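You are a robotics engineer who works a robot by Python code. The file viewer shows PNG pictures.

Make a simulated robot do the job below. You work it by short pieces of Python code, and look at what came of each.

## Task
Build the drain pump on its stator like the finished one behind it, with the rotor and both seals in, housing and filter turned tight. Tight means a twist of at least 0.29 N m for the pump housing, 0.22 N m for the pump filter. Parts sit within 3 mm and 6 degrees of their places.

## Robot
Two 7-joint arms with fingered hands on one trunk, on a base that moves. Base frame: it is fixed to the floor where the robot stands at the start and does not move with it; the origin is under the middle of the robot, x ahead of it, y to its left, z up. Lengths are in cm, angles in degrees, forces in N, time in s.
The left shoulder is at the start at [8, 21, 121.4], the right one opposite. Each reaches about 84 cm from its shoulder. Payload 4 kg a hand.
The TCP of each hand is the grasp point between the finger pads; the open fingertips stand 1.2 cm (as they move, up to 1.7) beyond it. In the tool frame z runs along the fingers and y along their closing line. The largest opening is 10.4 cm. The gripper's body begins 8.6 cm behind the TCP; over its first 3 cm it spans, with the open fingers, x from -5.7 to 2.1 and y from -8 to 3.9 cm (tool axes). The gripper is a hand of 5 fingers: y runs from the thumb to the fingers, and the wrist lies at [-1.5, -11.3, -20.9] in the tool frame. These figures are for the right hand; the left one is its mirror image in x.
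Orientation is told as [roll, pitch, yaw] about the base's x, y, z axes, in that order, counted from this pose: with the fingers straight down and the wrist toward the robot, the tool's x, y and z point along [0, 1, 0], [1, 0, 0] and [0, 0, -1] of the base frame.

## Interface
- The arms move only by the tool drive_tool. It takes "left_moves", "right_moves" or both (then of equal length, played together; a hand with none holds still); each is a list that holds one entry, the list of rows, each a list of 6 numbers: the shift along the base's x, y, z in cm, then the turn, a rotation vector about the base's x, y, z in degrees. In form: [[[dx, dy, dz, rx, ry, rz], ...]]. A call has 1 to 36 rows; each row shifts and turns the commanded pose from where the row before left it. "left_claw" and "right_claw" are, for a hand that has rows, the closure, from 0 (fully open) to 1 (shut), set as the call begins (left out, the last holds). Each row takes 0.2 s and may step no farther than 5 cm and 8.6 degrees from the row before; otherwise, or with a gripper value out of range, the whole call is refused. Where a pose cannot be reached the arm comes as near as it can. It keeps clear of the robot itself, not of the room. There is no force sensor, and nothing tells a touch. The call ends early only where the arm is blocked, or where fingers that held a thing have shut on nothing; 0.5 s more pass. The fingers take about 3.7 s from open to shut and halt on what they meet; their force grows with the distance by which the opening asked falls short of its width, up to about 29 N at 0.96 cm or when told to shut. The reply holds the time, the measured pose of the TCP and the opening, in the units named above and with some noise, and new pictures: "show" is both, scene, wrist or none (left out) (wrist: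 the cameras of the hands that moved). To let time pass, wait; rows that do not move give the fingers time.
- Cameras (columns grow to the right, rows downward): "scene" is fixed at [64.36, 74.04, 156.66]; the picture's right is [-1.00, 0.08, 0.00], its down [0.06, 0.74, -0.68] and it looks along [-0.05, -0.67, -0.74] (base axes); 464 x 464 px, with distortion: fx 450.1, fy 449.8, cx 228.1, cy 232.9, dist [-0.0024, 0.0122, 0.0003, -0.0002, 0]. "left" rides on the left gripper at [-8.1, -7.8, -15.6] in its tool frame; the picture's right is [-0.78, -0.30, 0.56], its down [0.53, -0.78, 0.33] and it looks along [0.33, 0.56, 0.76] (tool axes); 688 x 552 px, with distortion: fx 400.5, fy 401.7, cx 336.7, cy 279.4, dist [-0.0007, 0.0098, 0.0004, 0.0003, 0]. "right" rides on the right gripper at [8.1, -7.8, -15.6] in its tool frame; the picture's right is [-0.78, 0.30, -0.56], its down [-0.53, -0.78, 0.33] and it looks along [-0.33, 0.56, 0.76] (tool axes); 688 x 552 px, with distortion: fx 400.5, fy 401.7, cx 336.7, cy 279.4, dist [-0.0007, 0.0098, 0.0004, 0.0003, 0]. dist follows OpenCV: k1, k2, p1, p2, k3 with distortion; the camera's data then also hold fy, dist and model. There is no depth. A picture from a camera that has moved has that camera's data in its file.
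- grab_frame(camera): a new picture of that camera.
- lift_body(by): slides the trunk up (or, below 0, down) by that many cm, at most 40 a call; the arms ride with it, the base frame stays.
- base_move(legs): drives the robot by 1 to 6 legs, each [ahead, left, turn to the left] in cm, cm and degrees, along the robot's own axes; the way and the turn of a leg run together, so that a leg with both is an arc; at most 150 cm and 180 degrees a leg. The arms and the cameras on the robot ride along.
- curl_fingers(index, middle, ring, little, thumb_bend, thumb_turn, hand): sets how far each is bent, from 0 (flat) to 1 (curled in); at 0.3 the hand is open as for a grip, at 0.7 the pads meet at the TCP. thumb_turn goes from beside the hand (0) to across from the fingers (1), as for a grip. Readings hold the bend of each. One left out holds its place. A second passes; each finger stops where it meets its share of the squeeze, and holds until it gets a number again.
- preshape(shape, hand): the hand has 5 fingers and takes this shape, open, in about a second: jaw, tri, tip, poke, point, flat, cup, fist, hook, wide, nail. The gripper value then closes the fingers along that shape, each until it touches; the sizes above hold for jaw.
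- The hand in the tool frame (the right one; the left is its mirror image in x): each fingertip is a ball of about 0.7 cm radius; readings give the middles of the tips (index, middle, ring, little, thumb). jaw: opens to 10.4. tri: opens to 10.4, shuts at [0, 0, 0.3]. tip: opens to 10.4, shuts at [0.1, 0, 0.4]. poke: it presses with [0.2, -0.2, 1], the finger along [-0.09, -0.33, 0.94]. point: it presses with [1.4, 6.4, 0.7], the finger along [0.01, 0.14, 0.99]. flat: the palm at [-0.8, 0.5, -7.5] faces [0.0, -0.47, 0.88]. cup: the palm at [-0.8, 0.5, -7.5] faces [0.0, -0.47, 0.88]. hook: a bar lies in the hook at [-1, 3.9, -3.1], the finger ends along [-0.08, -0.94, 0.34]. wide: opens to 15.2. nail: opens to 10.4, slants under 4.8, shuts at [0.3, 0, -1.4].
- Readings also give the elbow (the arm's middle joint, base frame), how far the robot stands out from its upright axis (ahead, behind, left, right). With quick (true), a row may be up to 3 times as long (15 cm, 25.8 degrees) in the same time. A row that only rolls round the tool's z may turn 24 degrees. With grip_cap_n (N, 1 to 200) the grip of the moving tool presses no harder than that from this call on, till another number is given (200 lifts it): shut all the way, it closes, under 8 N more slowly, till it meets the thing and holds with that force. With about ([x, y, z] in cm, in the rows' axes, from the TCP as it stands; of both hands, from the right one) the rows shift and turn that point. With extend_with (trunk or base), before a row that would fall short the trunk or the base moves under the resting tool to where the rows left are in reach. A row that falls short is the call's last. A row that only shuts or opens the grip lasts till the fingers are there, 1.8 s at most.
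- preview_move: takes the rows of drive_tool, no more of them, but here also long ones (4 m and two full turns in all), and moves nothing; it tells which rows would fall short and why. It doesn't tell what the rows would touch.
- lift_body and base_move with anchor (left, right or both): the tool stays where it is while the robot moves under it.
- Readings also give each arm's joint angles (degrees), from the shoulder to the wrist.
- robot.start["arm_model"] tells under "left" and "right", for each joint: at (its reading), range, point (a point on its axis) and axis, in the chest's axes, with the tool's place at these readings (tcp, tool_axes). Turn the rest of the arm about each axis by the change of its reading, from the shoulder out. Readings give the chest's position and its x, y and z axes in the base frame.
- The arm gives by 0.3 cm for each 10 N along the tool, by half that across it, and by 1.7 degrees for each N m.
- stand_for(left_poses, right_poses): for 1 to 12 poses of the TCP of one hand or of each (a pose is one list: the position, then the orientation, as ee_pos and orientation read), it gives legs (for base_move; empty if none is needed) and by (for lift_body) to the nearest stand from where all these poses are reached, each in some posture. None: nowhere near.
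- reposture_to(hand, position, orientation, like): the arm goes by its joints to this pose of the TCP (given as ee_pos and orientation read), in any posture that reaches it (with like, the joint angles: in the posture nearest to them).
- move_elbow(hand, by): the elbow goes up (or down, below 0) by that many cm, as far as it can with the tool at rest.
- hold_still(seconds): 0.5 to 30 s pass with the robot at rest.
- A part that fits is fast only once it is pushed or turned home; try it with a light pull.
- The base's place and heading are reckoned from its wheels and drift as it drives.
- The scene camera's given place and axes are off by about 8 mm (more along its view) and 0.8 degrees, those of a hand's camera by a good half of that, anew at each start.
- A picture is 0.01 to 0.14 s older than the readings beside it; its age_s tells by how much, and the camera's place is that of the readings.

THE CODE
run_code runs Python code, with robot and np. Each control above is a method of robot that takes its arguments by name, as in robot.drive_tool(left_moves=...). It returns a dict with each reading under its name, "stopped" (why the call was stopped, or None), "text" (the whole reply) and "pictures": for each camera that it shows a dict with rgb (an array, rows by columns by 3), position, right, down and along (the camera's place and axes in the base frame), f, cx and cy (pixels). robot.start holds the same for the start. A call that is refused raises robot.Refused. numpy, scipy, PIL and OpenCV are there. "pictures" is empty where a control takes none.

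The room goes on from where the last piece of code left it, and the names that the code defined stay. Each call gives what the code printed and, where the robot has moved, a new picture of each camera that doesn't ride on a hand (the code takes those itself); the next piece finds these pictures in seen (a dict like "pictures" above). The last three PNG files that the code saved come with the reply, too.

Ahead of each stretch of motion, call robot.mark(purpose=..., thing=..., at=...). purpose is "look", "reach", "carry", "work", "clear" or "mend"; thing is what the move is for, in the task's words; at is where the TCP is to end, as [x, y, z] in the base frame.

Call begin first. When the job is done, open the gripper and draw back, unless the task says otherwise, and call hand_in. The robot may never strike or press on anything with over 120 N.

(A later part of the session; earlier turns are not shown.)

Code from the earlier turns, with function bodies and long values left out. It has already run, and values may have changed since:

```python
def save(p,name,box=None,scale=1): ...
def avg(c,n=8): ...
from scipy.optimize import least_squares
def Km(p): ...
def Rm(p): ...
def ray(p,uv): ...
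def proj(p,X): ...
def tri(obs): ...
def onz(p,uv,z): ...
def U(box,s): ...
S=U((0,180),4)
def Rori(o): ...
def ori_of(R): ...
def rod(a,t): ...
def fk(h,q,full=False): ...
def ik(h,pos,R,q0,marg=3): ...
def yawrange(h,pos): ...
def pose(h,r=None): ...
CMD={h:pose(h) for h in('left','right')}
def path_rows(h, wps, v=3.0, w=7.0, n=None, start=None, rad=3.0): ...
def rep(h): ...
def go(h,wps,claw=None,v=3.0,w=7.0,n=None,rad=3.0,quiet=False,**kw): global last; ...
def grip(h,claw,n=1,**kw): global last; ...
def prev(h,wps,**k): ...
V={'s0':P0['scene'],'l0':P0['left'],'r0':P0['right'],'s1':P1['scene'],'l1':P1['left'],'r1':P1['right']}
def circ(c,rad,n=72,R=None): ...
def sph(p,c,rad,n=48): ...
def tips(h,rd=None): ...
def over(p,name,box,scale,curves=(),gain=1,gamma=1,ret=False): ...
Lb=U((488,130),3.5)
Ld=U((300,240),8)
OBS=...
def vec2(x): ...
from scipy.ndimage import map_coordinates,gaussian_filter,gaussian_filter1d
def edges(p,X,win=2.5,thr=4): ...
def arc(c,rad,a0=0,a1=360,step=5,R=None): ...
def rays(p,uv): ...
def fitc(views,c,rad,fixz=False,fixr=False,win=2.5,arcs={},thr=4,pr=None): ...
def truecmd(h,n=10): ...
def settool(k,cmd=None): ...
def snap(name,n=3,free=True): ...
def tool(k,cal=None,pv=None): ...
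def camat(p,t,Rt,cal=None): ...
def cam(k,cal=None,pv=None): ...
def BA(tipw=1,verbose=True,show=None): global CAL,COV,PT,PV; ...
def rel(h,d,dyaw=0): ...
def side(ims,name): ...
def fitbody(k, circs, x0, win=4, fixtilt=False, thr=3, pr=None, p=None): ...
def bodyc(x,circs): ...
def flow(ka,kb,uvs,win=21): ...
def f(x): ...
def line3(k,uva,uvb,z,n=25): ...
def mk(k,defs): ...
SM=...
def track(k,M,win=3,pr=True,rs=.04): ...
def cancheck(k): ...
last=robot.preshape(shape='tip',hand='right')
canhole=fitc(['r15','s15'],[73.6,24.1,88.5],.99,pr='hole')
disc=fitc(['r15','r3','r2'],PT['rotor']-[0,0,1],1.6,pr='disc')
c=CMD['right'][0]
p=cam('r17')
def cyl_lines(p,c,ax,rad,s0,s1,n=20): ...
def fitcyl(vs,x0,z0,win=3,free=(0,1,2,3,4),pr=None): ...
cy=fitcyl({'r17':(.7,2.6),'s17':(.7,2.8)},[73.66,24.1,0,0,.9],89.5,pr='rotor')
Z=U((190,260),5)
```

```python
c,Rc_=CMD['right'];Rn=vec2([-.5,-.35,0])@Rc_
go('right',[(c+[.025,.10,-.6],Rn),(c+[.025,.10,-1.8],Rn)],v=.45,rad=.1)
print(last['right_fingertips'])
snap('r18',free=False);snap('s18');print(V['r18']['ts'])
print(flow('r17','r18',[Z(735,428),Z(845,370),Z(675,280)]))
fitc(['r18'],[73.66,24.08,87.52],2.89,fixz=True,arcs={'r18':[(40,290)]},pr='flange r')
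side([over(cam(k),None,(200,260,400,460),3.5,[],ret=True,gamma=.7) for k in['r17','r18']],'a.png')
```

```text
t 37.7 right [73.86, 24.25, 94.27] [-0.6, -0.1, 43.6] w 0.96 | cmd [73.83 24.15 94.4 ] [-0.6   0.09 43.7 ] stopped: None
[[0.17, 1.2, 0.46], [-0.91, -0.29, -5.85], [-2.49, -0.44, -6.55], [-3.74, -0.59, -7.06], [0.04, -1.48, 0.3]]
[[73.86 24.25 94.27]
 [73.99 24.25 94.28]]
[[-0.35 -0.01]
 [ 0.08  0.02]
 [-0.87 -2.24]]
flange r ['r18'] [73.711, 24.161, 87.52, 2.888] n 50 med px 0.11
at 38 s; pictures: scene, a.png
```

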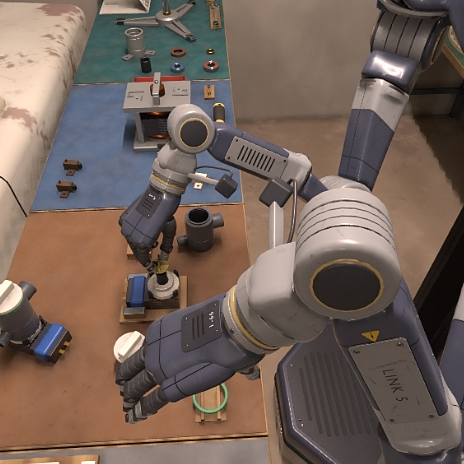

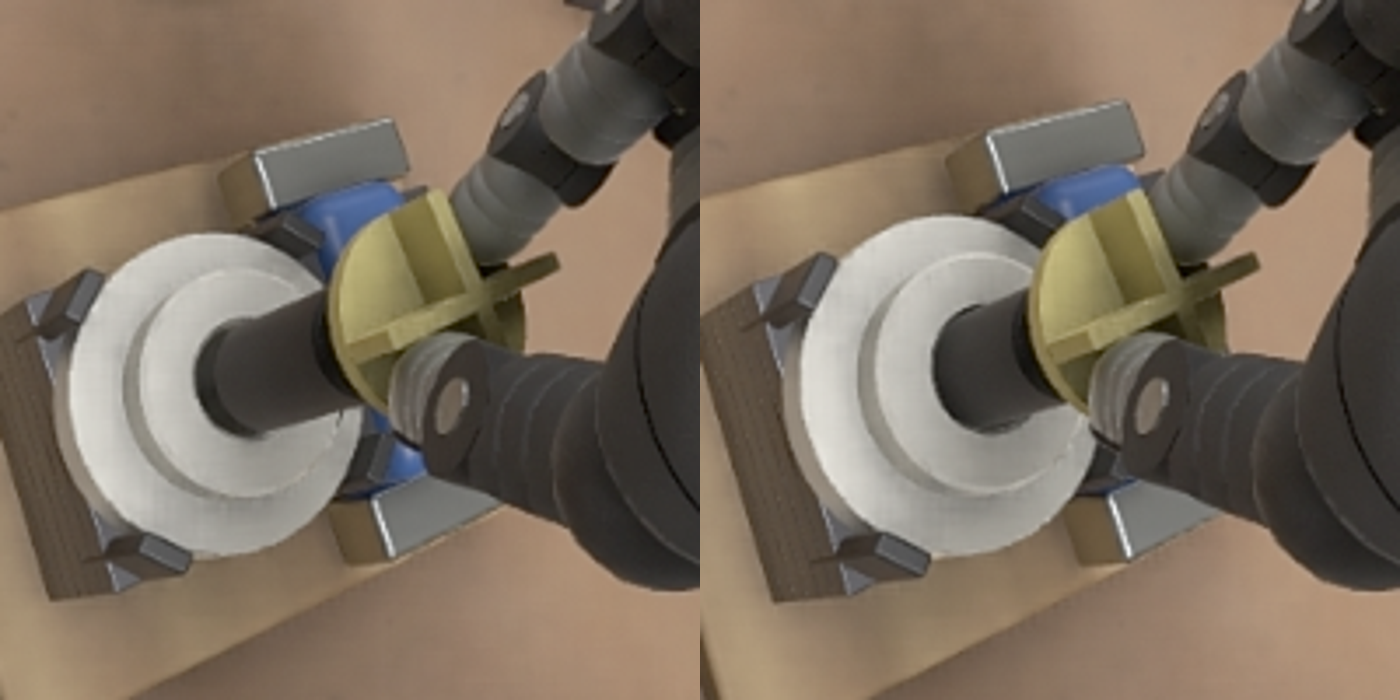

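```python
go('right',[rel('right',[0,0,-4.1])],v=.8)
print(last['right_fingertips'])
snap('r19',free=False);snap('s19');print(V['r19']['ts'])
print(flow('r17','r19',[Z(735,428),Z(845,370),Z(675,280)]))
fitc(['r19'],[73.66,24.08,87.52],2.89,fixz=True,arcs={'r19':[(70,250)]},pr='flange r')
side([over(cam(k),None,(200,260,400,460),3.5,[],ret=True,gamma=.7) for k in['r18','r19']],'a.png')
over(cam('s19'),'b.png',(120,235,200,315),10,gamma=.7)
```

```text
t 39.5 right [73.7, 24.09, 90.34] [-0.6, -0.2, 43.6] w 0.96 | cmd [73.83 24.15 90.3 ] [-0.6   0.09 43.7 ] stopped: None
[[0.17, 1.2, 0.46], [-0.91, -0.29, -5.85], [-2.49, -0.44, -6.55], [-3.74, -0.59, -7.06], [0.04, -1.48, 0.3]]
[[73.7  24.09 90.34]
 [73.77 24.23 90.23]]
[[ -0.4   -0.15]
 [ 23.97  -1.8 ]
 [ -5.7  -34.29]]
flange r ['r19'] [73.601, 24.147, 87.52, 2.907] n 31 med px 0.15
at 40 s; pictures: scene, a.png, b.png
```

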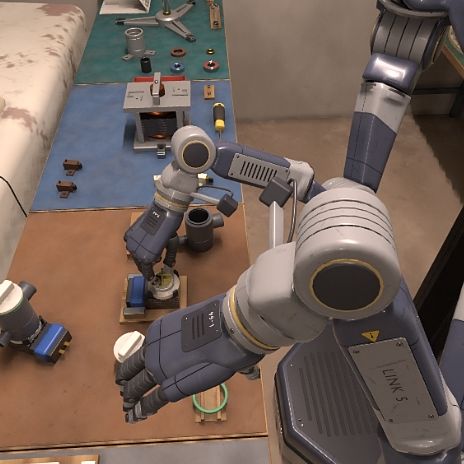

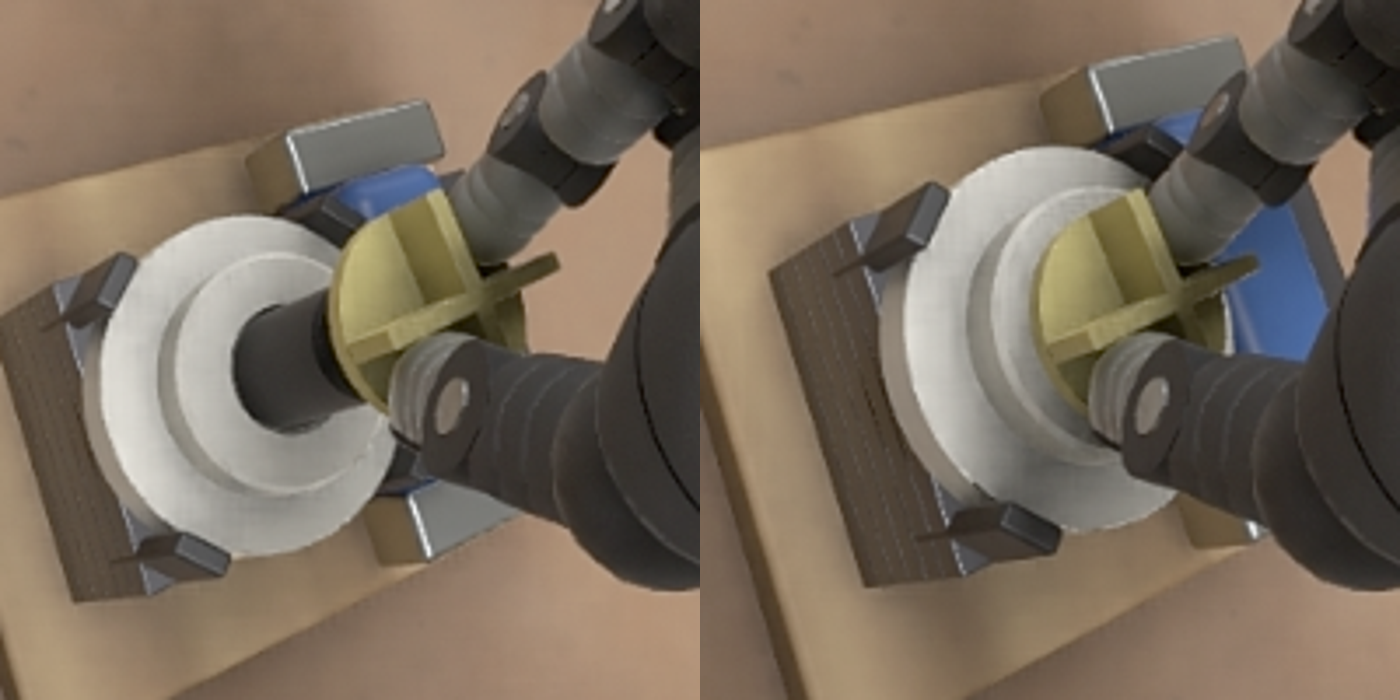

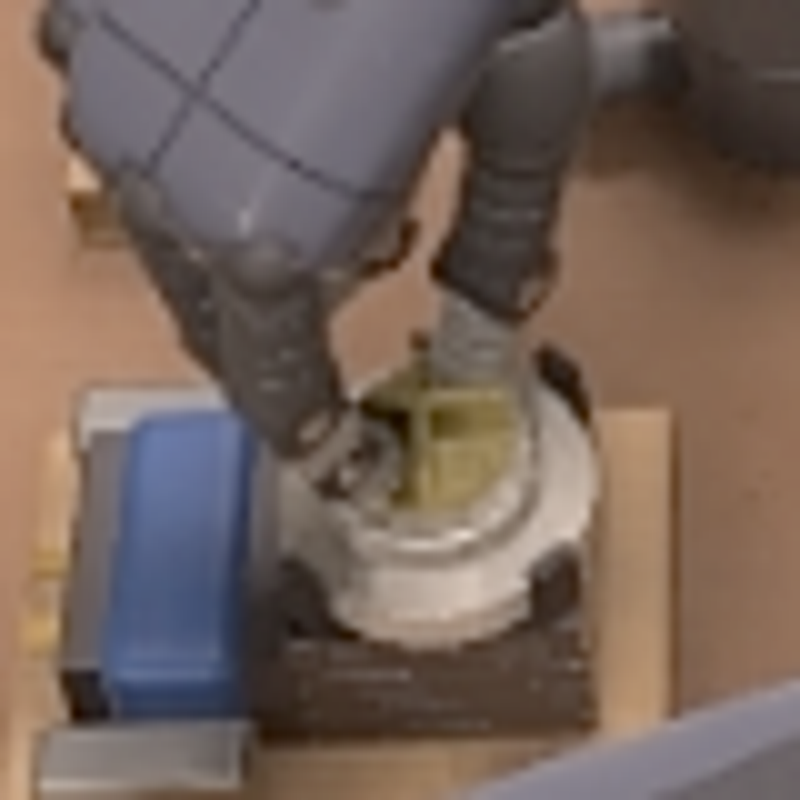

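```python
robot.mark(purpose='work',thing='rotor',at=[73.8,24.15,90.0])
go('right',[rel('right',[0,0,-.7])],n=3)
def chk(k):
    snap(k,free=False);print(V[k]['ts'],last['right_fingertips'])
    print('in hand',flow('r17',k,[Z(735,428)],15))
    x=fitc([k],[73.66,24.12,87.52],2.895,fixr=True,arcs={k:[(70,120),(150,210),(235,275)]});t,R=tool(k)
    o,d=ray(cam(k),proj(cam(k),x[:3])[0]);s_=(73.66-o[0])/d[0];print('TCP above flange %.2f'%(t[2]-(o+s_*d)[2]+ (t[0]-73.8)*(-d[2]/d[0])))
chk('r20');snap('s20')
side([over(cam(k),None,(200,260,400,460),3.5,[],ret=True,gamma=.7) for k in['r19','r20']],'a.png')
```

```text
t 40.3 right [73.85, 24.24, 90.35] [-0.7, -0.5, 43.6] w 0.97 | cmd [73.83 24.15 89.6 ] [-0.6   0.09 43.7 ] stopped: None
[[73.85 24.24 90.35]
 [73.79 24.26 90.06]] [[0.25, 1.14, 0.4], [-0.91, -0.29, -5.85], [-2.49, -0.44, -6.55], [-3.74, -0.59, -7.06], [0.04, -1.48, 0.3]]
in hand [[-0.54 -0.18]]
TCP above flange 2.69
at 40 s; pictures: scene, a.png
```

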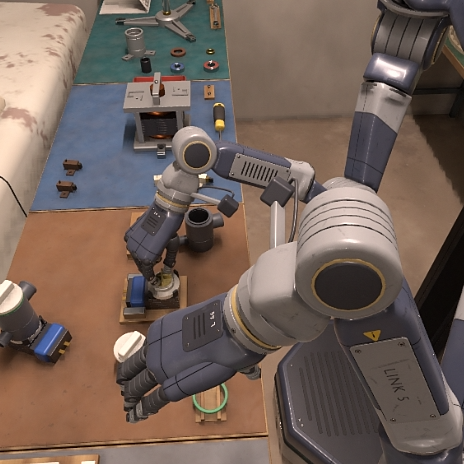

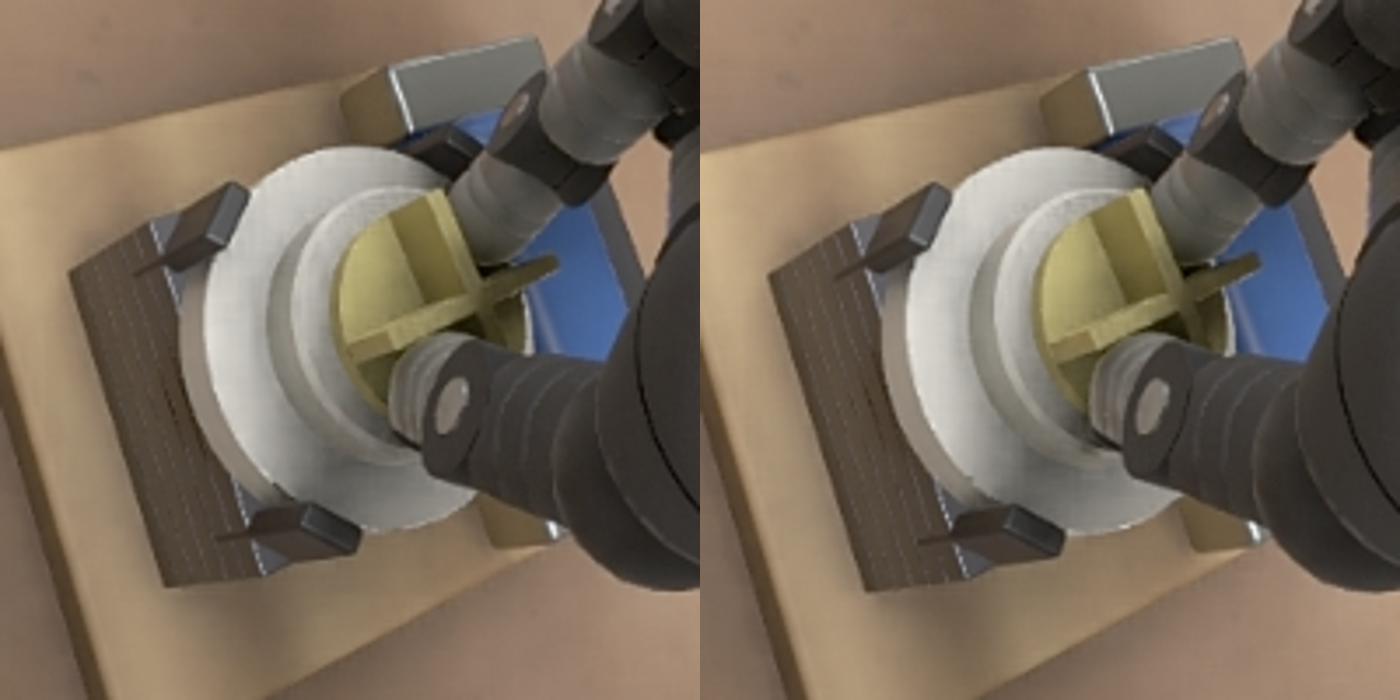

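```python
robot.mark(purpose='clear',thing='rotor',at=[73.8,24.15,92.8])
go('right',[rel('right',[0,0,.65])],n=2,quiet=True)
go('right',[rel('right',[0,0,.15])],claw=0.72,n=2)
go('right',[([73.6,24.5,93.0],[0,0,42])],v=1.5)
robot.mark(purpose='reach',thing='red seal',at=[65.9,36.3,83.8])
last=robot.preshape(shape='tri',hand='right')
snap('r21');snap('s21')
go('right',[([67.5,34,92],[0,0,5]),([65.9,36.25,86.5],[0,0,-1.2])],claw=0.38,v=2.5)
print(last['right_fingertips'])
snap('r22');snap('s22')
over(cam('r21'),'a.png',(180,240,420,480),3.5,gamma=.7)
p=cam('r22');over(p,'b.png',(100,180,480,520),3,[circ(PT['red'],2.3),circ(PT['green'],2.7)],gamma=.8)
```

```text
t 42.2 right [73.83, 24.09, 90.48] [-0.6, -0.1, 43.7] w 3.02 | cmd [73.83 24.15 90.4 ] [-0.6   0.09 43.7 ] stopped: None
t 43.2 right [73.57, 24.56, 93.0] [0.1, 0.0, 42.0] w 3.01 | cmd [73.6 24.5 93. ] [ 0.  0. 42.] stopped: None
t 46.4 right [65.82, 36.26, 86.59] [0.1, -0.1, -1.2] w 6.51 | cmd [65.9  36.25 86.5 ] [ 0.   0.  -1.2] stopped: None
[[0.83, 3.89, 0.4], [-0.95, 3.89, 0.44], [-2.51, -0.68, -5.58], [-3.64, -0.75, -6.2], [0.07, -4.06, 0.29]]
at 46 s; pictures: scene, a.png, b.png
```

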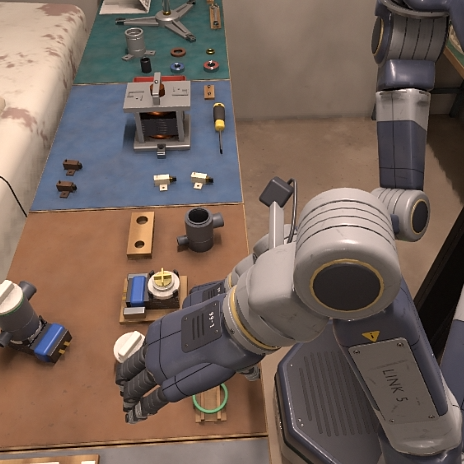

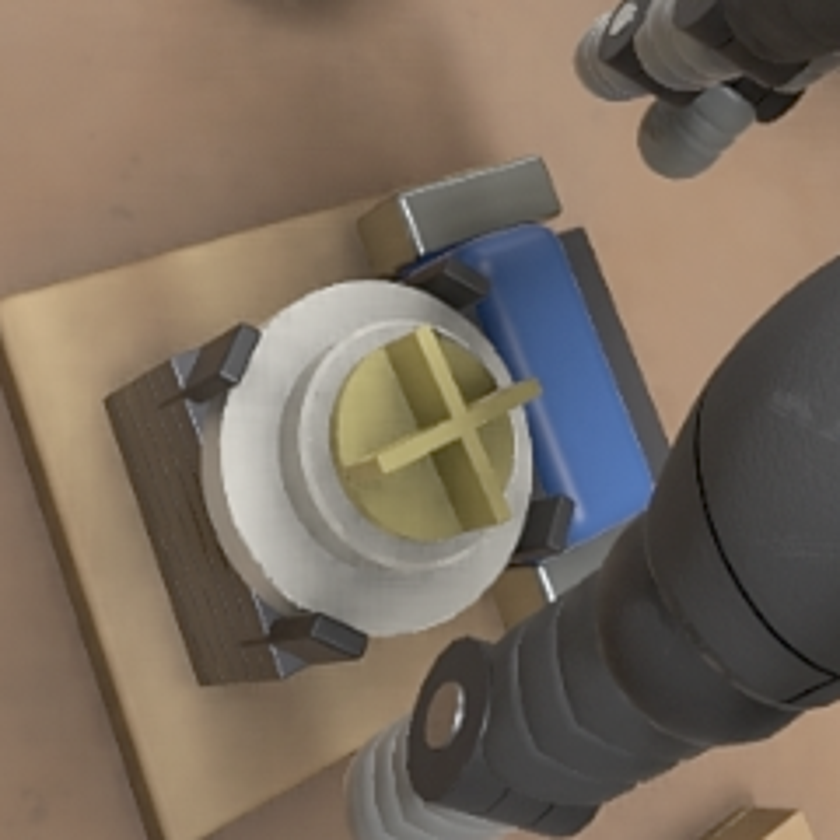

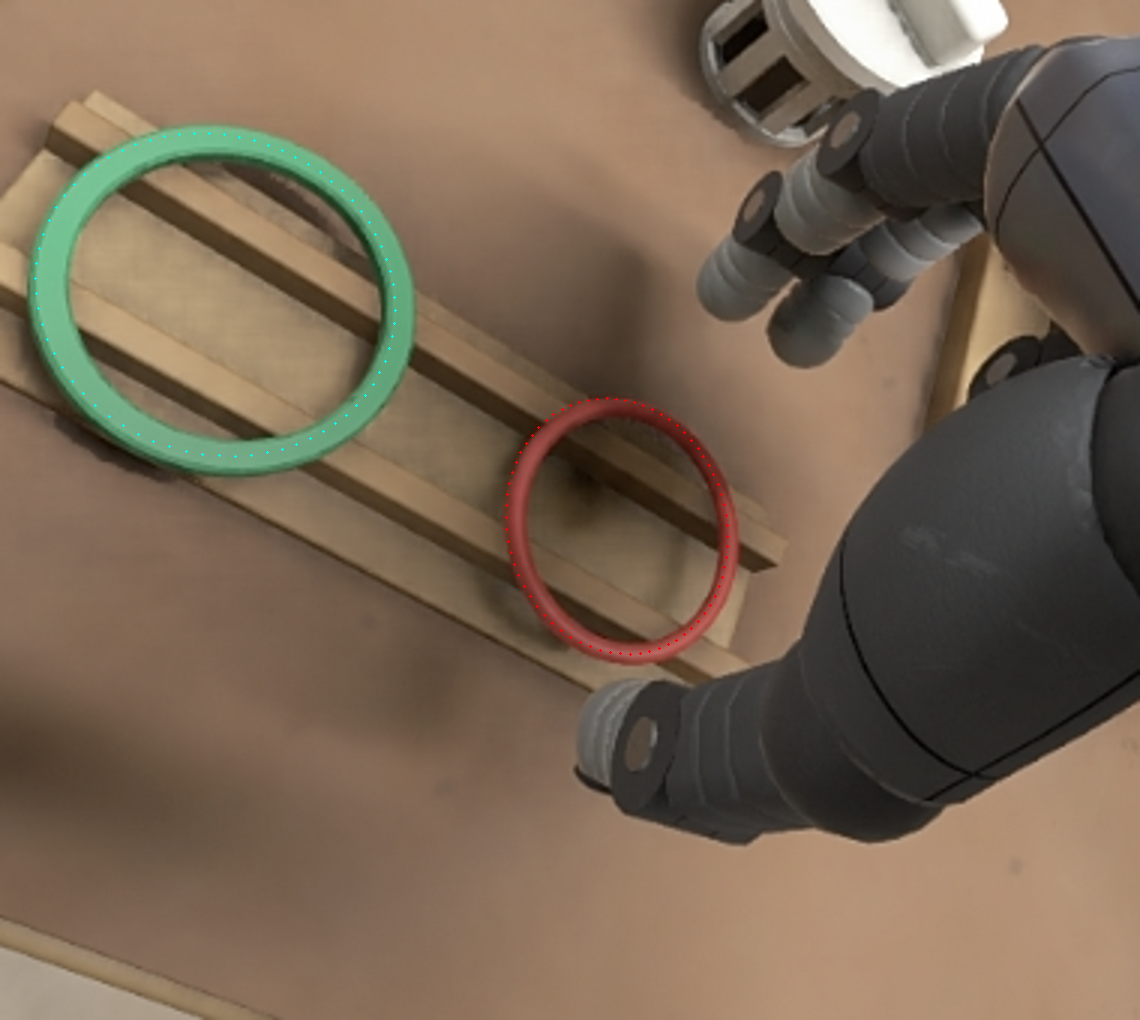

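```python
def ringpts(p,c,rad,col,R=None,arcs=[(0,360)],wid=.55):
    im=p['rgb'].astype(float)+3
    m=(im[...,0]-im[...,1]*1.0-np.maximum(0,im[...,1]-im[...,2])*1.2)/(im.sum(2)) if col=='red' else (im[...,1]-im[...,0])/(im.sum(2))
    thr=.11 if col=='red' else .04
    mid=[];wd=[]
    R=np.eye(3) if R is None else R;ss=np.linspace(-wid,wid,111)
    for a in np.radians(np.concatenate([np.arange(a0,a1,4) for a0,a1 in arcs])):
        uv=proj(p,c+np.outer(rad+ss,R@[np.cos(a),np.sin(a),0]))
        v=map_coordinates(m,[uv[:,1],uv[:,0]],order=1,cval=1)>thr
        if v[0] or v[-1] or v.sum()<10:continue
        i=np.nonzero(v)[0]
        if i[-1]-i[0]+1>len(i)+3:continue
        mid.append((uv[i[0]]+uv[i[-1]])/2);wd.append(ss[i[-1]]-ss[i[0]])
    return np.array(mid).reshape(-1,2),np.array(wd)
def fitring(views,x0,col,free=(0,1,2,3),arcs={},pr=None):
    x=np.array(list(x0)+[0,0][:6-len(x0)],float);free=list(free)
    for it in range(3):
        E=[];ws=[]
        for k in views:
            p=cam(k);e,w=ringpts(p,x[:3],x[3],col,vec2([x[4],x[5],0]),arcs.get(k,[(0,360)]),.8 if it==0 else .6)
            if len(e):E.append((p,rays(p,e)));ws.append(np.percentile(w,[15,85]).round(2))
        def f(y):
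            z=x.copy();z[free]=y;R=vec2([z[4],z[5],0]);o=[]
            for p,d in E:
                c=(p['position']-z[:3])@R;dd=d@R;t=-c[2]/dd[:,2];o.append((np.linalg.norm((c+dd*t[:,None])[:,:2],axis=1)-z[3])/t*p['f'])
            return np.concatenate(o)
        so=least_squares(f,x[free],loss='cauchy',f_scale=.4);x[free]=so.x
    if pr:print(pr,views,x.round(3).tolist(),len(so.fun),np.median(abs(so.fun)).round(2),ws)
    return x
red=fitring(['r22','l0','l1','s0'],[*PT['red'],2.2],'red',pr='red');grn=fitring(['r22','l0','l1','s0'],[*PT['green'],2.6],'green',pr='green')
for k in['r22','l0','l1','s0']:
    a=fitring([k],red,'red',(0,1),pr='red');b=fitring([k],grn,'green',(0,1),pr='green')
    OBS['green'][k]=tuple(proj(cam(k),b[:3])[0])
    if k!='l1':OBS['red'][k]=tuple(proj(cam(k),a[:3])[0])
Wr=U((100,180),3)
print('board corner',tri([(cam('r22'),Wr(96,89)),(cam('l1'),Lb(192,824)),(cam('s0'),S(783,966))]))
print('rail end',tri([(cam('r22'),Wr(62,110)),(cam('l1'),Lb(208,850)),(cam('s0'),S(810,957))]))
over(cam('r22'),'a.png',(0,0,688,552),1.6,[np.array(list(PT.values())),circ(red[:3],red[3])],gamma=.8)
```

```text
red ['r22', 'l0', 'l1', 's0'] [65.839, 36.267, 83.586, 2.19, 0.0, 0.0] 308 0.33 [array([0.41, 0.48]), array([0.38, 0.61]), array([0.39, 0.5 ]), array([0.49, 0.7 ])]
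green ['r22', 'l0', 'l1', 's0'] [66.164, 44.132, 83.449, 2.627, 0.0, 0.0] 360 0.19 [array([0.55, 0.67]), array([0.67, 0.89]), array([0.54, 0.62]), array([0.35, 0.51])]
red ['r22'] [65.829, 36.256, 83.586, 2.19, 0.0, 0.0] 90 0.13 [array([0.41, 0.48])]
green ['r22'] [66.093, 43.975, 83.449, 2.627, 0.0, 0.0] 90 0.46 [array([0.55, 0.65])]
red ['l0'] [65.858, 36.285, 83.586, 2.19, 0.0, 0.0] 90 0.13 [array([0.38, 0.61])]
green ['l0'] [66.166, 44.131, 83.449, 2.627, 0.0, 0.0] 90 0.1 [array([0.67, 0.9 ])]
red ['l1'] [65.955, 36.454, 83.586, 2.19, 0.0, 0.0] 42 0.05 [array([0.39, 0.5 ])]
green ['l1'] [66.181, 44.183, 83.449, 2.627, 0.0, 0.0] 90 0.11 [array([0.55, 0.62])]
red ['s0'] [65.962, 36.386, 83.586, 2.19, 0.0, 0.0] 90 0.09 [array([0.5 , 0.71])]
green ['s0'] [66.156, 44.121, 83.449, 2.627, 0.0, 0.0] 90 0.07 [array([0.35, 0.5 ])]
board corner (array([68.66, 47.65, 82.16]), array([0.08, 0.1 , 0.02]))
rail end (array([67.61, 47.68, 83.01]), array([0.06, 0.12, 0.07]))
at 46 s; pictures: a.png
```

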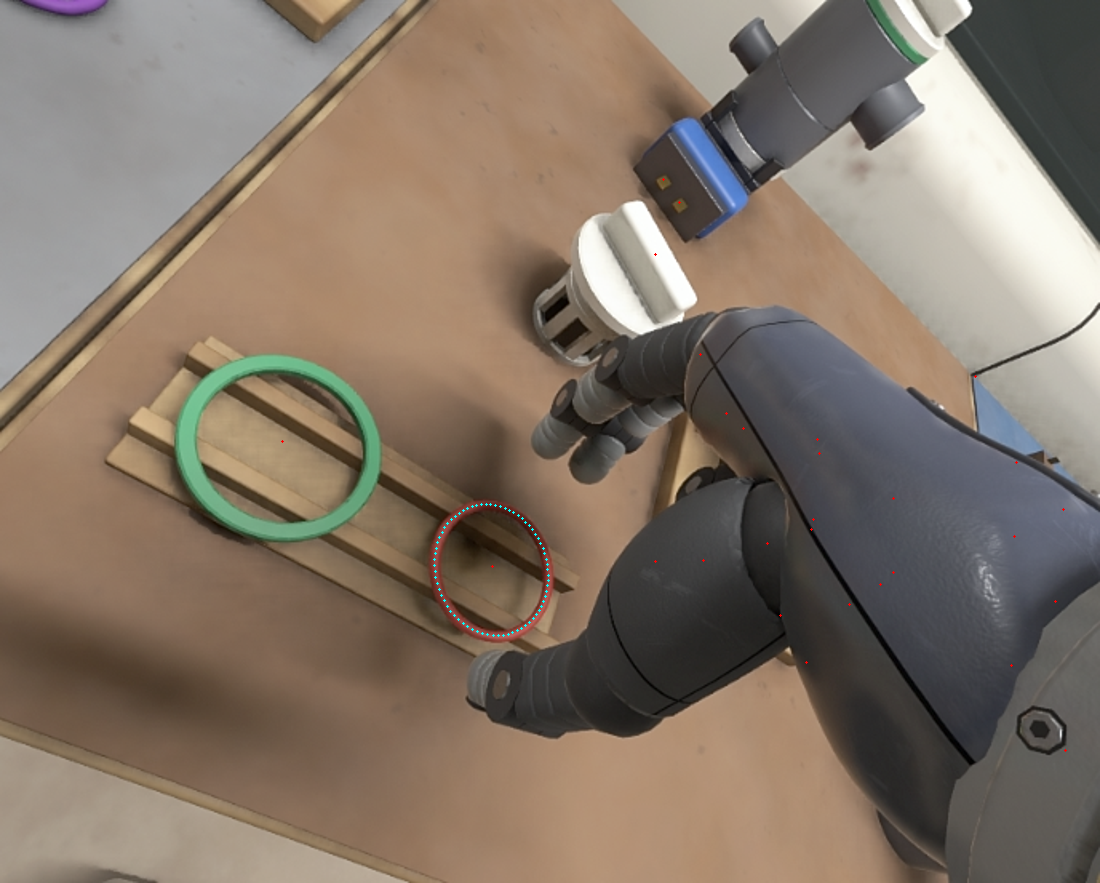

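```python
F6=U((0,0),1.6)
OBS['rk1']={'r22':Wr(96,89),'l1':Lb(192,824),'s0':S(783,966)}
OBS['rk2']={'r22':F6(107,459),'l1':Lb(299,989),'s0':S(906,959),'l0':Ld(205,768)}
OBS['t1']['r22']=F6(680,205);OBS['t2']['r22']=F6(663,182);OBS['mat2']['r22']=F6(976,377)
BA(show=['bore','red','green','rk1','rk2','filter','hous','mat1'])
red=fitring(['r22','l0','l1','s0'],[*PT['red'],2.2],'red',pr='red');grn=fitring(['r22','l0','l1','s0'],[*PT['green'],2.6],'green',pr='green')
print(tool('r22')[0],V['r22']['ts'])
```

```text
l0 rms 0.33 [-0.03  0.02  0.01  0.01 -0.01 -0.03] []
l1 rms 0.25 [ 0.02 -0.02 -0.02 -0.01  0.01  0.03] []
r0 rms 0.27 [ 0.03 -0.03 -0.    0.   -0.01  0.02] []
r1 rms 0.26 [-0.06 -0.09  0.05  0.01  0.02  0.  ] []
r15 rms 0.22 [-0.06  0.06 -0.08 -0.01  0.03 -0.17] []
r2 rms 0.25 [ 0.03  0.    0.01 -0.01 -0.    0.01] []
r22 rms 0.15 [ 0.02  0.08  0.03  0.   -0.01 -0.02] []
r3 rms 0.23 [ 0.03  0.12  0.03 -0.   -0.02  0.05] []
r7 rms 0.18 [ 0.02 -0.03 -0.03  0.    0.01  0.02] []
r8 rms 0.19 [-0.02 -0.01  0.04  0.01  0.   -0.  ] []
r9 rms 0.22 [ 0.   -0.11 -0.04 -0.02 -0.01  0.01] []
s0 rms 0.29  [('w1', array([-1. ,  0.2]))]
{'scene': array([-0.69,  0.15,  1.12, -0.75, -0.31,  0.01]), 'left': array([-0.1 ,  0.37,  0.53, -0.01,  0.02,  0.22]), 'right': array([-0.26,  0.37, -0.42, -0.24,  0.01,  0.11]), 'base': array([ 0.01, -0.15,  0.01])}
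sd [0.09 0.09 0.12 0.15 0.13 0.11 0.05 0.06 0.09 0.1  0.1  0.1 ]
bore [73.61 24.15 86.65]
red [65.9 36.3 83.5]
green [66.1  44.09 83.5 ]
rk1 [68.58 47.66 82.35]
rk2 [63.74 47.75 82.18]
filter [78.93 36.08 87.91]
hous [66.57  9.84 90.32]
mat1 [56.44 -2.07 81.74]
red ['r22', 'l0', 'l1', 's0'] [65.904, 36.301, 83.501, 2.206, 0.0, 0.0] 312 0.16 [array([0.41, 0.48]), array([0.39, 0.61]), array([0.39, 0.5 ]), array([0.49, 0.71])]
green ['r22', 'l0', 'l1', 's0'] [66.092, 44.085, 83.522, 2.64, 0.0, 0.0] 360 0.19 [array([0.55, 0.65]), array([0.67, 0.89]), array([0.53, 0.62]), array([0.34, 0.51])]
[65.92 36.35 86.57] [[65.82 36.26 86.59]
 [65.98 36.28 86.54]
 [65.9  36.25 86.5 ]]
at 46 s; pictures: none, as the robot has not moved
```

```python
go('right',[rel('right',[-.02,-.05,-2.63])],v=.9,claw=0.47)
grip('right',1.0,grip_cap_n=5)
snap('r23');t,R=tool('r23')
x=fitring(['r23'],red,'red',(0,1,2,4,5),pr='red');print((x[:3]-t)@R)
p=cam('r23');over(p,'a.png',(230,240,430,470),4.5,[circ(x[:3],x[3])],gamma=.7)
```

```text
t 47.7 right [65.81, 36.24, 83.74] [0.0, 0.0, -1.1] w 5.5 | cmd [65.88 36.2  83.87] [ 0.   0.  -1.2] stopped: None
t 49.0 right [65.81, 36.25, 83.77] [0.1, -0.1, -1.1] w 4.06 | cmd [65.88 36.2  83.87] [ 0.   0.  -1.2] stopped: None
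[[0.92, 2.68, 0.39], [-0.9, 2.66, 0.41], [-2.49, -0.73, -5.9], [-3.62, -0.76, -6.6], [-0.01, -3.03, 0.31]] [0.54, 0.55, 0.98, 0.99, 0.54, 1.0]
red ['r23'] [65.929, 36.357, 83.56, 2.206, 1.279, -1.336] 83 0.23 [array([0.34, 0.53])]
[0.06 0.06 0.25]
at 49 s; pictures: scene, a.png
```

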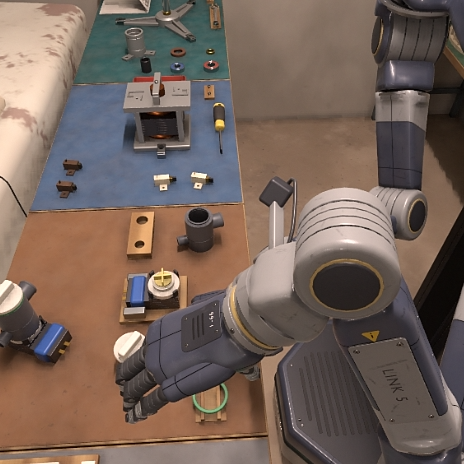

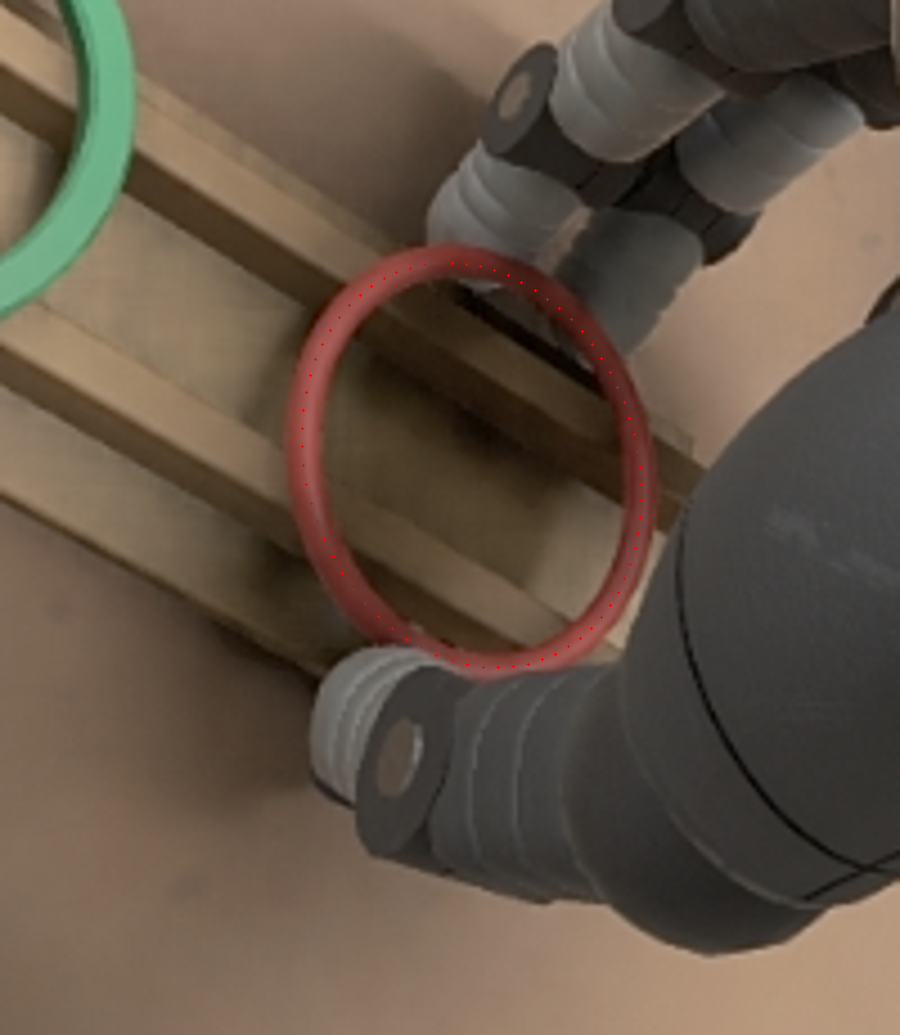

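```python
robot.mark(purpose='carry',thing='red seal',at=[73.6,24.1,88.6])
c=CMD['right'][0]
go('right',[([c[0],c[1],91.5],[0,0,-1.2]),([71.5,27.5,92.6],[0,0,-1.2]),([73.6,24.05,91.4],[0,0,-1.2])],v=1.8,rad=2.5)
print(last['right_fingertips'])
snap('r24');snap('s24');t,R=track('r24',SM)
x=fitring(['r24'],[*(t+R@[.06,.06,.25]),2.206],'red',(0,1,2,4,5),pr='red');print((x[:3]-t)@R)
x=fitring(['r24','s24'],x,'red',(0,1,2,3,4,5),pr='red');print((x[:3]-t)@R)
p=cam('r24');over(p,'a.png',(200,240,430,470),4.5,[circ(x[:3],x[3],72,vec2([x[4],x[5],0]))],gamma=.7)
over(cam('s24'),'b.png',(120,235,200,315),10,[circ(x[:3],x[3],24,vec2([x[4],x[5],0]))],gamma=.7)
```

```text
t 52.3 right [73.5, 24.04, 91.42] [0.1, 0.0, -1.1] w 4.07 | cmd [73.6  24.05 91.4 ] [ 0.   0.  -1.2] stopped: None
[[0.76, 2.72, 0.35], [-0.9, 2.66, 0.41], [-2.51, -0.74, -6.39], [-3.71, -0.58, -6.92], [-0.01, -3.03, 0.31]]
r24 tool [73.521, 24.049, 91.309] [ 0.06  0.02 -1.12] corr [-0.04  0.   -0.08  0.01 -0.   -0.  ] n 121
red ['r24'] [73.55, 24.111, 91.12, 2.206, 1.729, -2.497] 90 0.16 [array([0.32, 0.45])]
[0.06 0.03 0.19]
red ['r24', 's24'] [73.595, 24.067, 91.038, 2.216, 1.711, -2.512] 176 0.13 [array([0.32, 0.45]), array([0.43, 0.62])]
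[0.02 0.07 0.27]
at 52 s; pictures: scene, a.png, b.png
```

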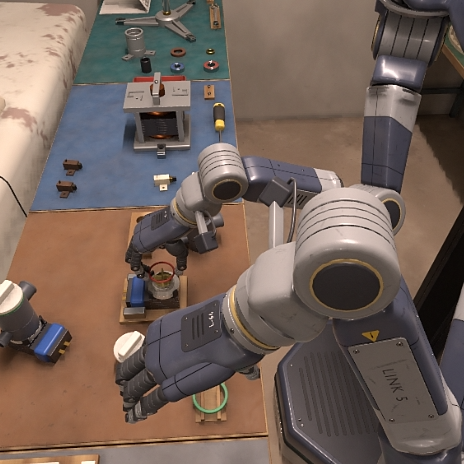

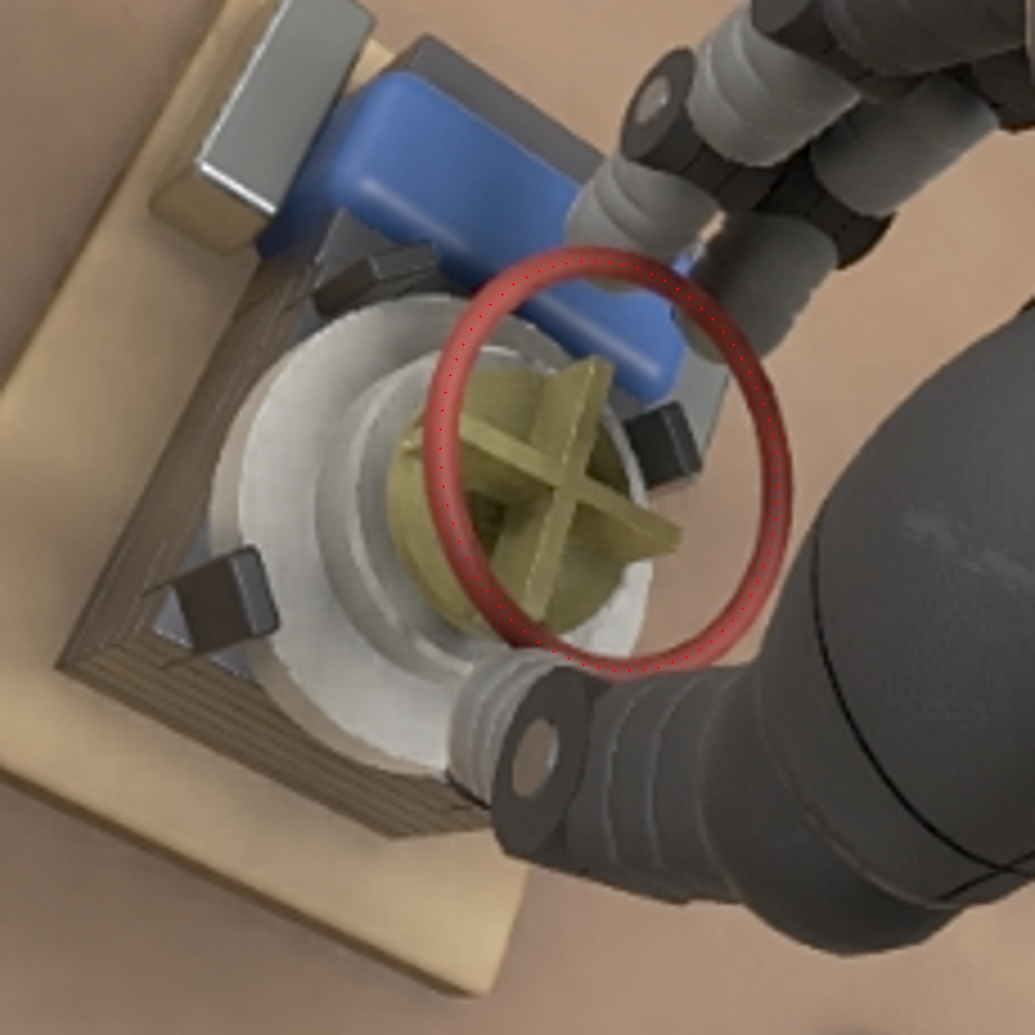

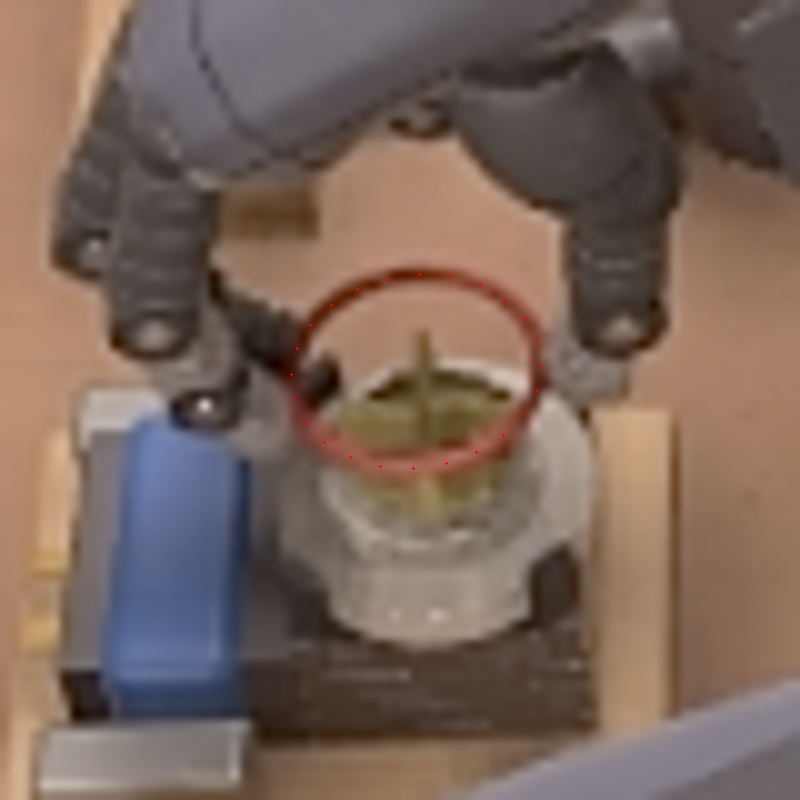

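```python
a=fitc(['r24'],[73.64,24.1,87.55],2.895,fixz=True,fixr=True,arcs={'r24':[(25,115),(150,185)]},pr='flange r');b=fitc(['s22'],[73.66,24.08,87.55],2.89,fixz=True,pr='flange s')
ax=fitc(['r24','s22'],[73.64,24.1,87.55],2.895,arcs={'r24':[(25,115),(150,185)]},pr='both')
d=ax[:2]-x[:2];print(d)
c,Rc_=CMD['right'];Rn=vec2([-1.5,.5,0])@Rc_
go('right',[(c+[d[0],d[1],-1.2],Rn),(c+[d[0],d[1],-2.65],Rn)],v=.55,rad=.1)
print(last['right_fingertips'])
snap('r25');snap('s25');t,R=track('r25',SM)
x=fitring(['r25','s25'],[*(t+R@[.02,.07,.27]),2.21],'red',(0,1,2,4,5),pr='red');print((x[:3]-t)@R)
p=cam('r25');over(p,'a.png',(200,240,430,470),4.5,[],gamma=.7)
over(cam('s25'),'b.png',(120,235,200,315),10,[],gamma=.7)
```

```text
flange r ['r24'] [73.56, 24.099, 87.55, 2.895] n 24 med px 0.19
flange s ['s22'] [73.621, 24.093, 87.55, 2.9] n 72 med px 0.11
both ['r24', 's22'] [73.608, 24.051, 87.464, 2.914] n 95 med px 0.12
[ 0.01 -0.02]
t 54.1 right [73.51, 24.11, 88.86] [-1.2, 0.0, -1.1] w 4.07 | cmd [73.61 24.03 88.75] [-1.51  0.47 -1.21] stopped: None
[[0.76, 2.72, 0.35], [-0.9, 2.66, 0.41], [-2.51, -0.74, -6.39], [-3.71, -0.58, -6.92], [-0.01, -3.03, 0.31]]
r25 tool [73.536, 24.016, 88.8] [-1.21  0.1  -1.11] corr [-0.04 -0.03 -0.02 -0.    0.   -0.  ] n 119
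red ['r25', 's25'] [73.608, 24.022, 88.538, 2.21, -1.163, -3.199] 155 0.12 [array([0.22, 0.44]), array([0.28, 0.62])]
[0.01 0.07 0.26]
at 54 s; pictures: scene, a.png, b.png
```

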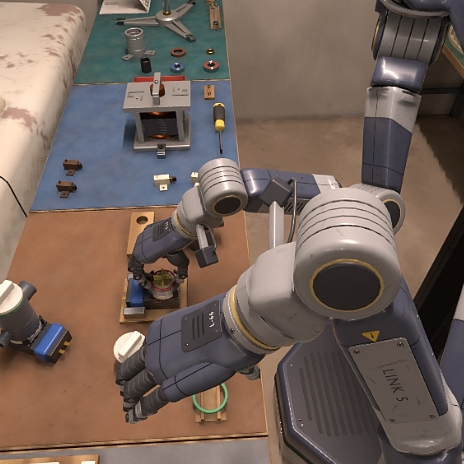

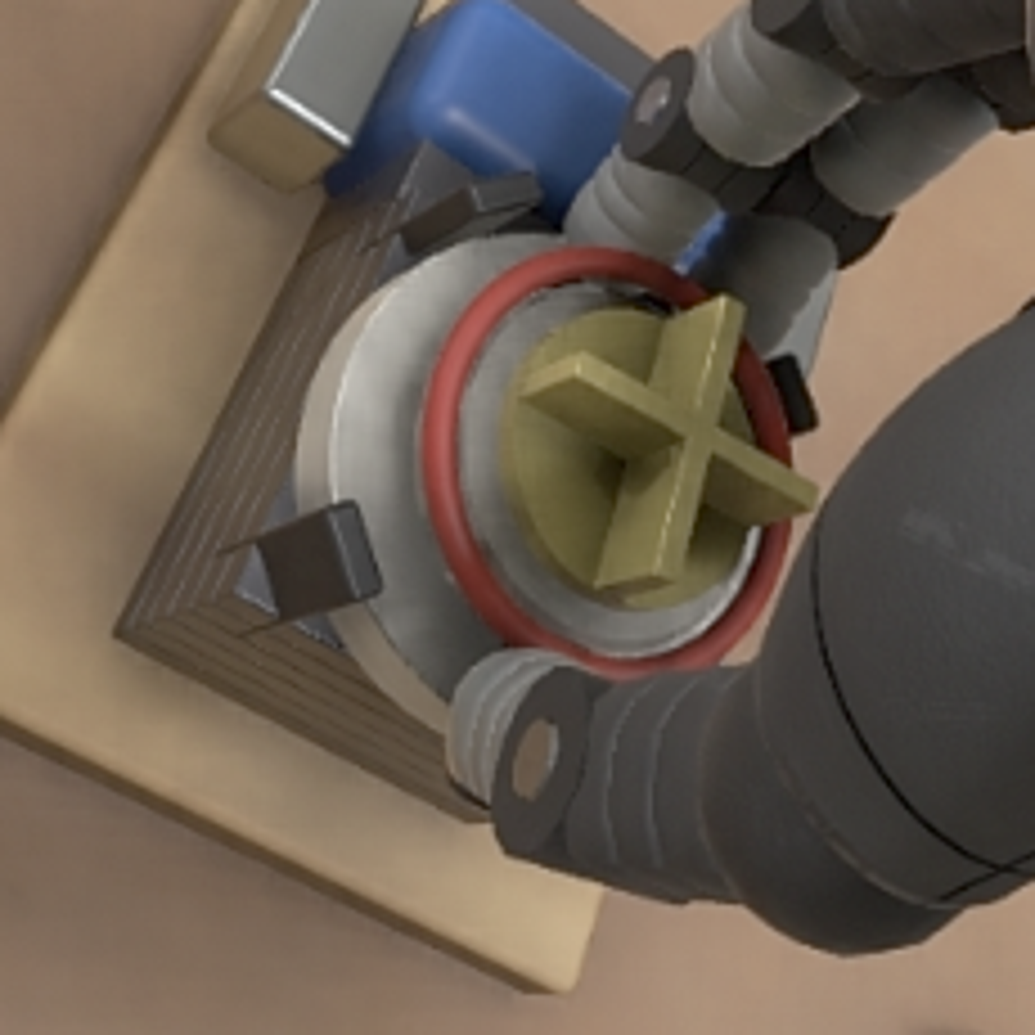

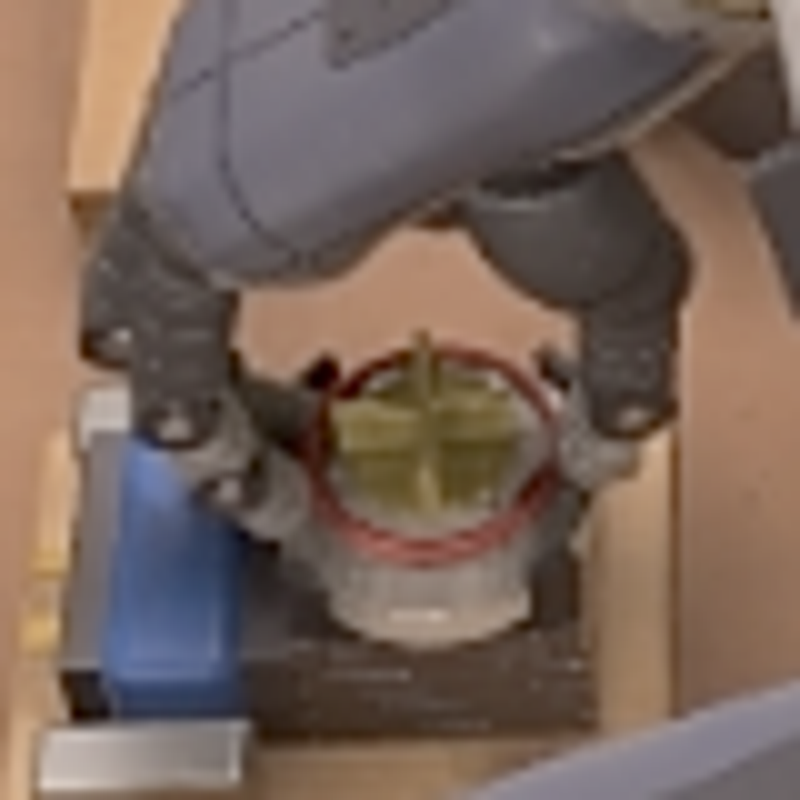

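```python
c,Rc_=CMD['right']
go('right',[(c+[0,.02,-.2],vec2([.8,0,0])@Rc_)],n=2)
robot.mark(purpose='clear',thing='red seal',at=[73.6,24.05,88.7])
go('right',[rel('right',[0,0,.12])],claw=0.5,n=2)
print(last['right_fingertips'])
snap('r26');snap('s26');t,R=track('r26',SM)
p=cam('r26');over(p,'a.png',(200,240,430,470),4.5,[circ([ax[0],ax[1],87.73],2.2)],gamma=.7)
over(cam('s26'),'b.png',(120,235,200,315),10,[circ([ax[0],ax[1],87.73],2.2,24)],gamma=.7)
```

```text
t 54.8 right [73.53, 24.13, 88.82] [-0.5, 0.1, -1.3] w 3.95 | cmd [73.61 24.05 88.55] [-0.71  0.49 -1.2 ] stopped: None
t 56.5 right [73.59, 24.03, 88.65] [-0.5, 0.5, -1.2] w 5.25 | cmd [73.61 24.05 88.67] [-0.71  0.49 -1.2 ] stopped: None
[[0.83, 3.25, 0.41], [-0.91, 3.28, 0.4], [-2.43, -0.72, -5.61], [-3.68, -0.84, -6.27], [0.05, -3.46, 0.33]]
r26 tool [73.53, 24.032, 88.607] [-0.51  0.52 -1.26] corr [-0.07 -0.02  0.01 -0.   -0.    0.  ] n 114
at 57 s; pictures: scene, a.png, b.png
```

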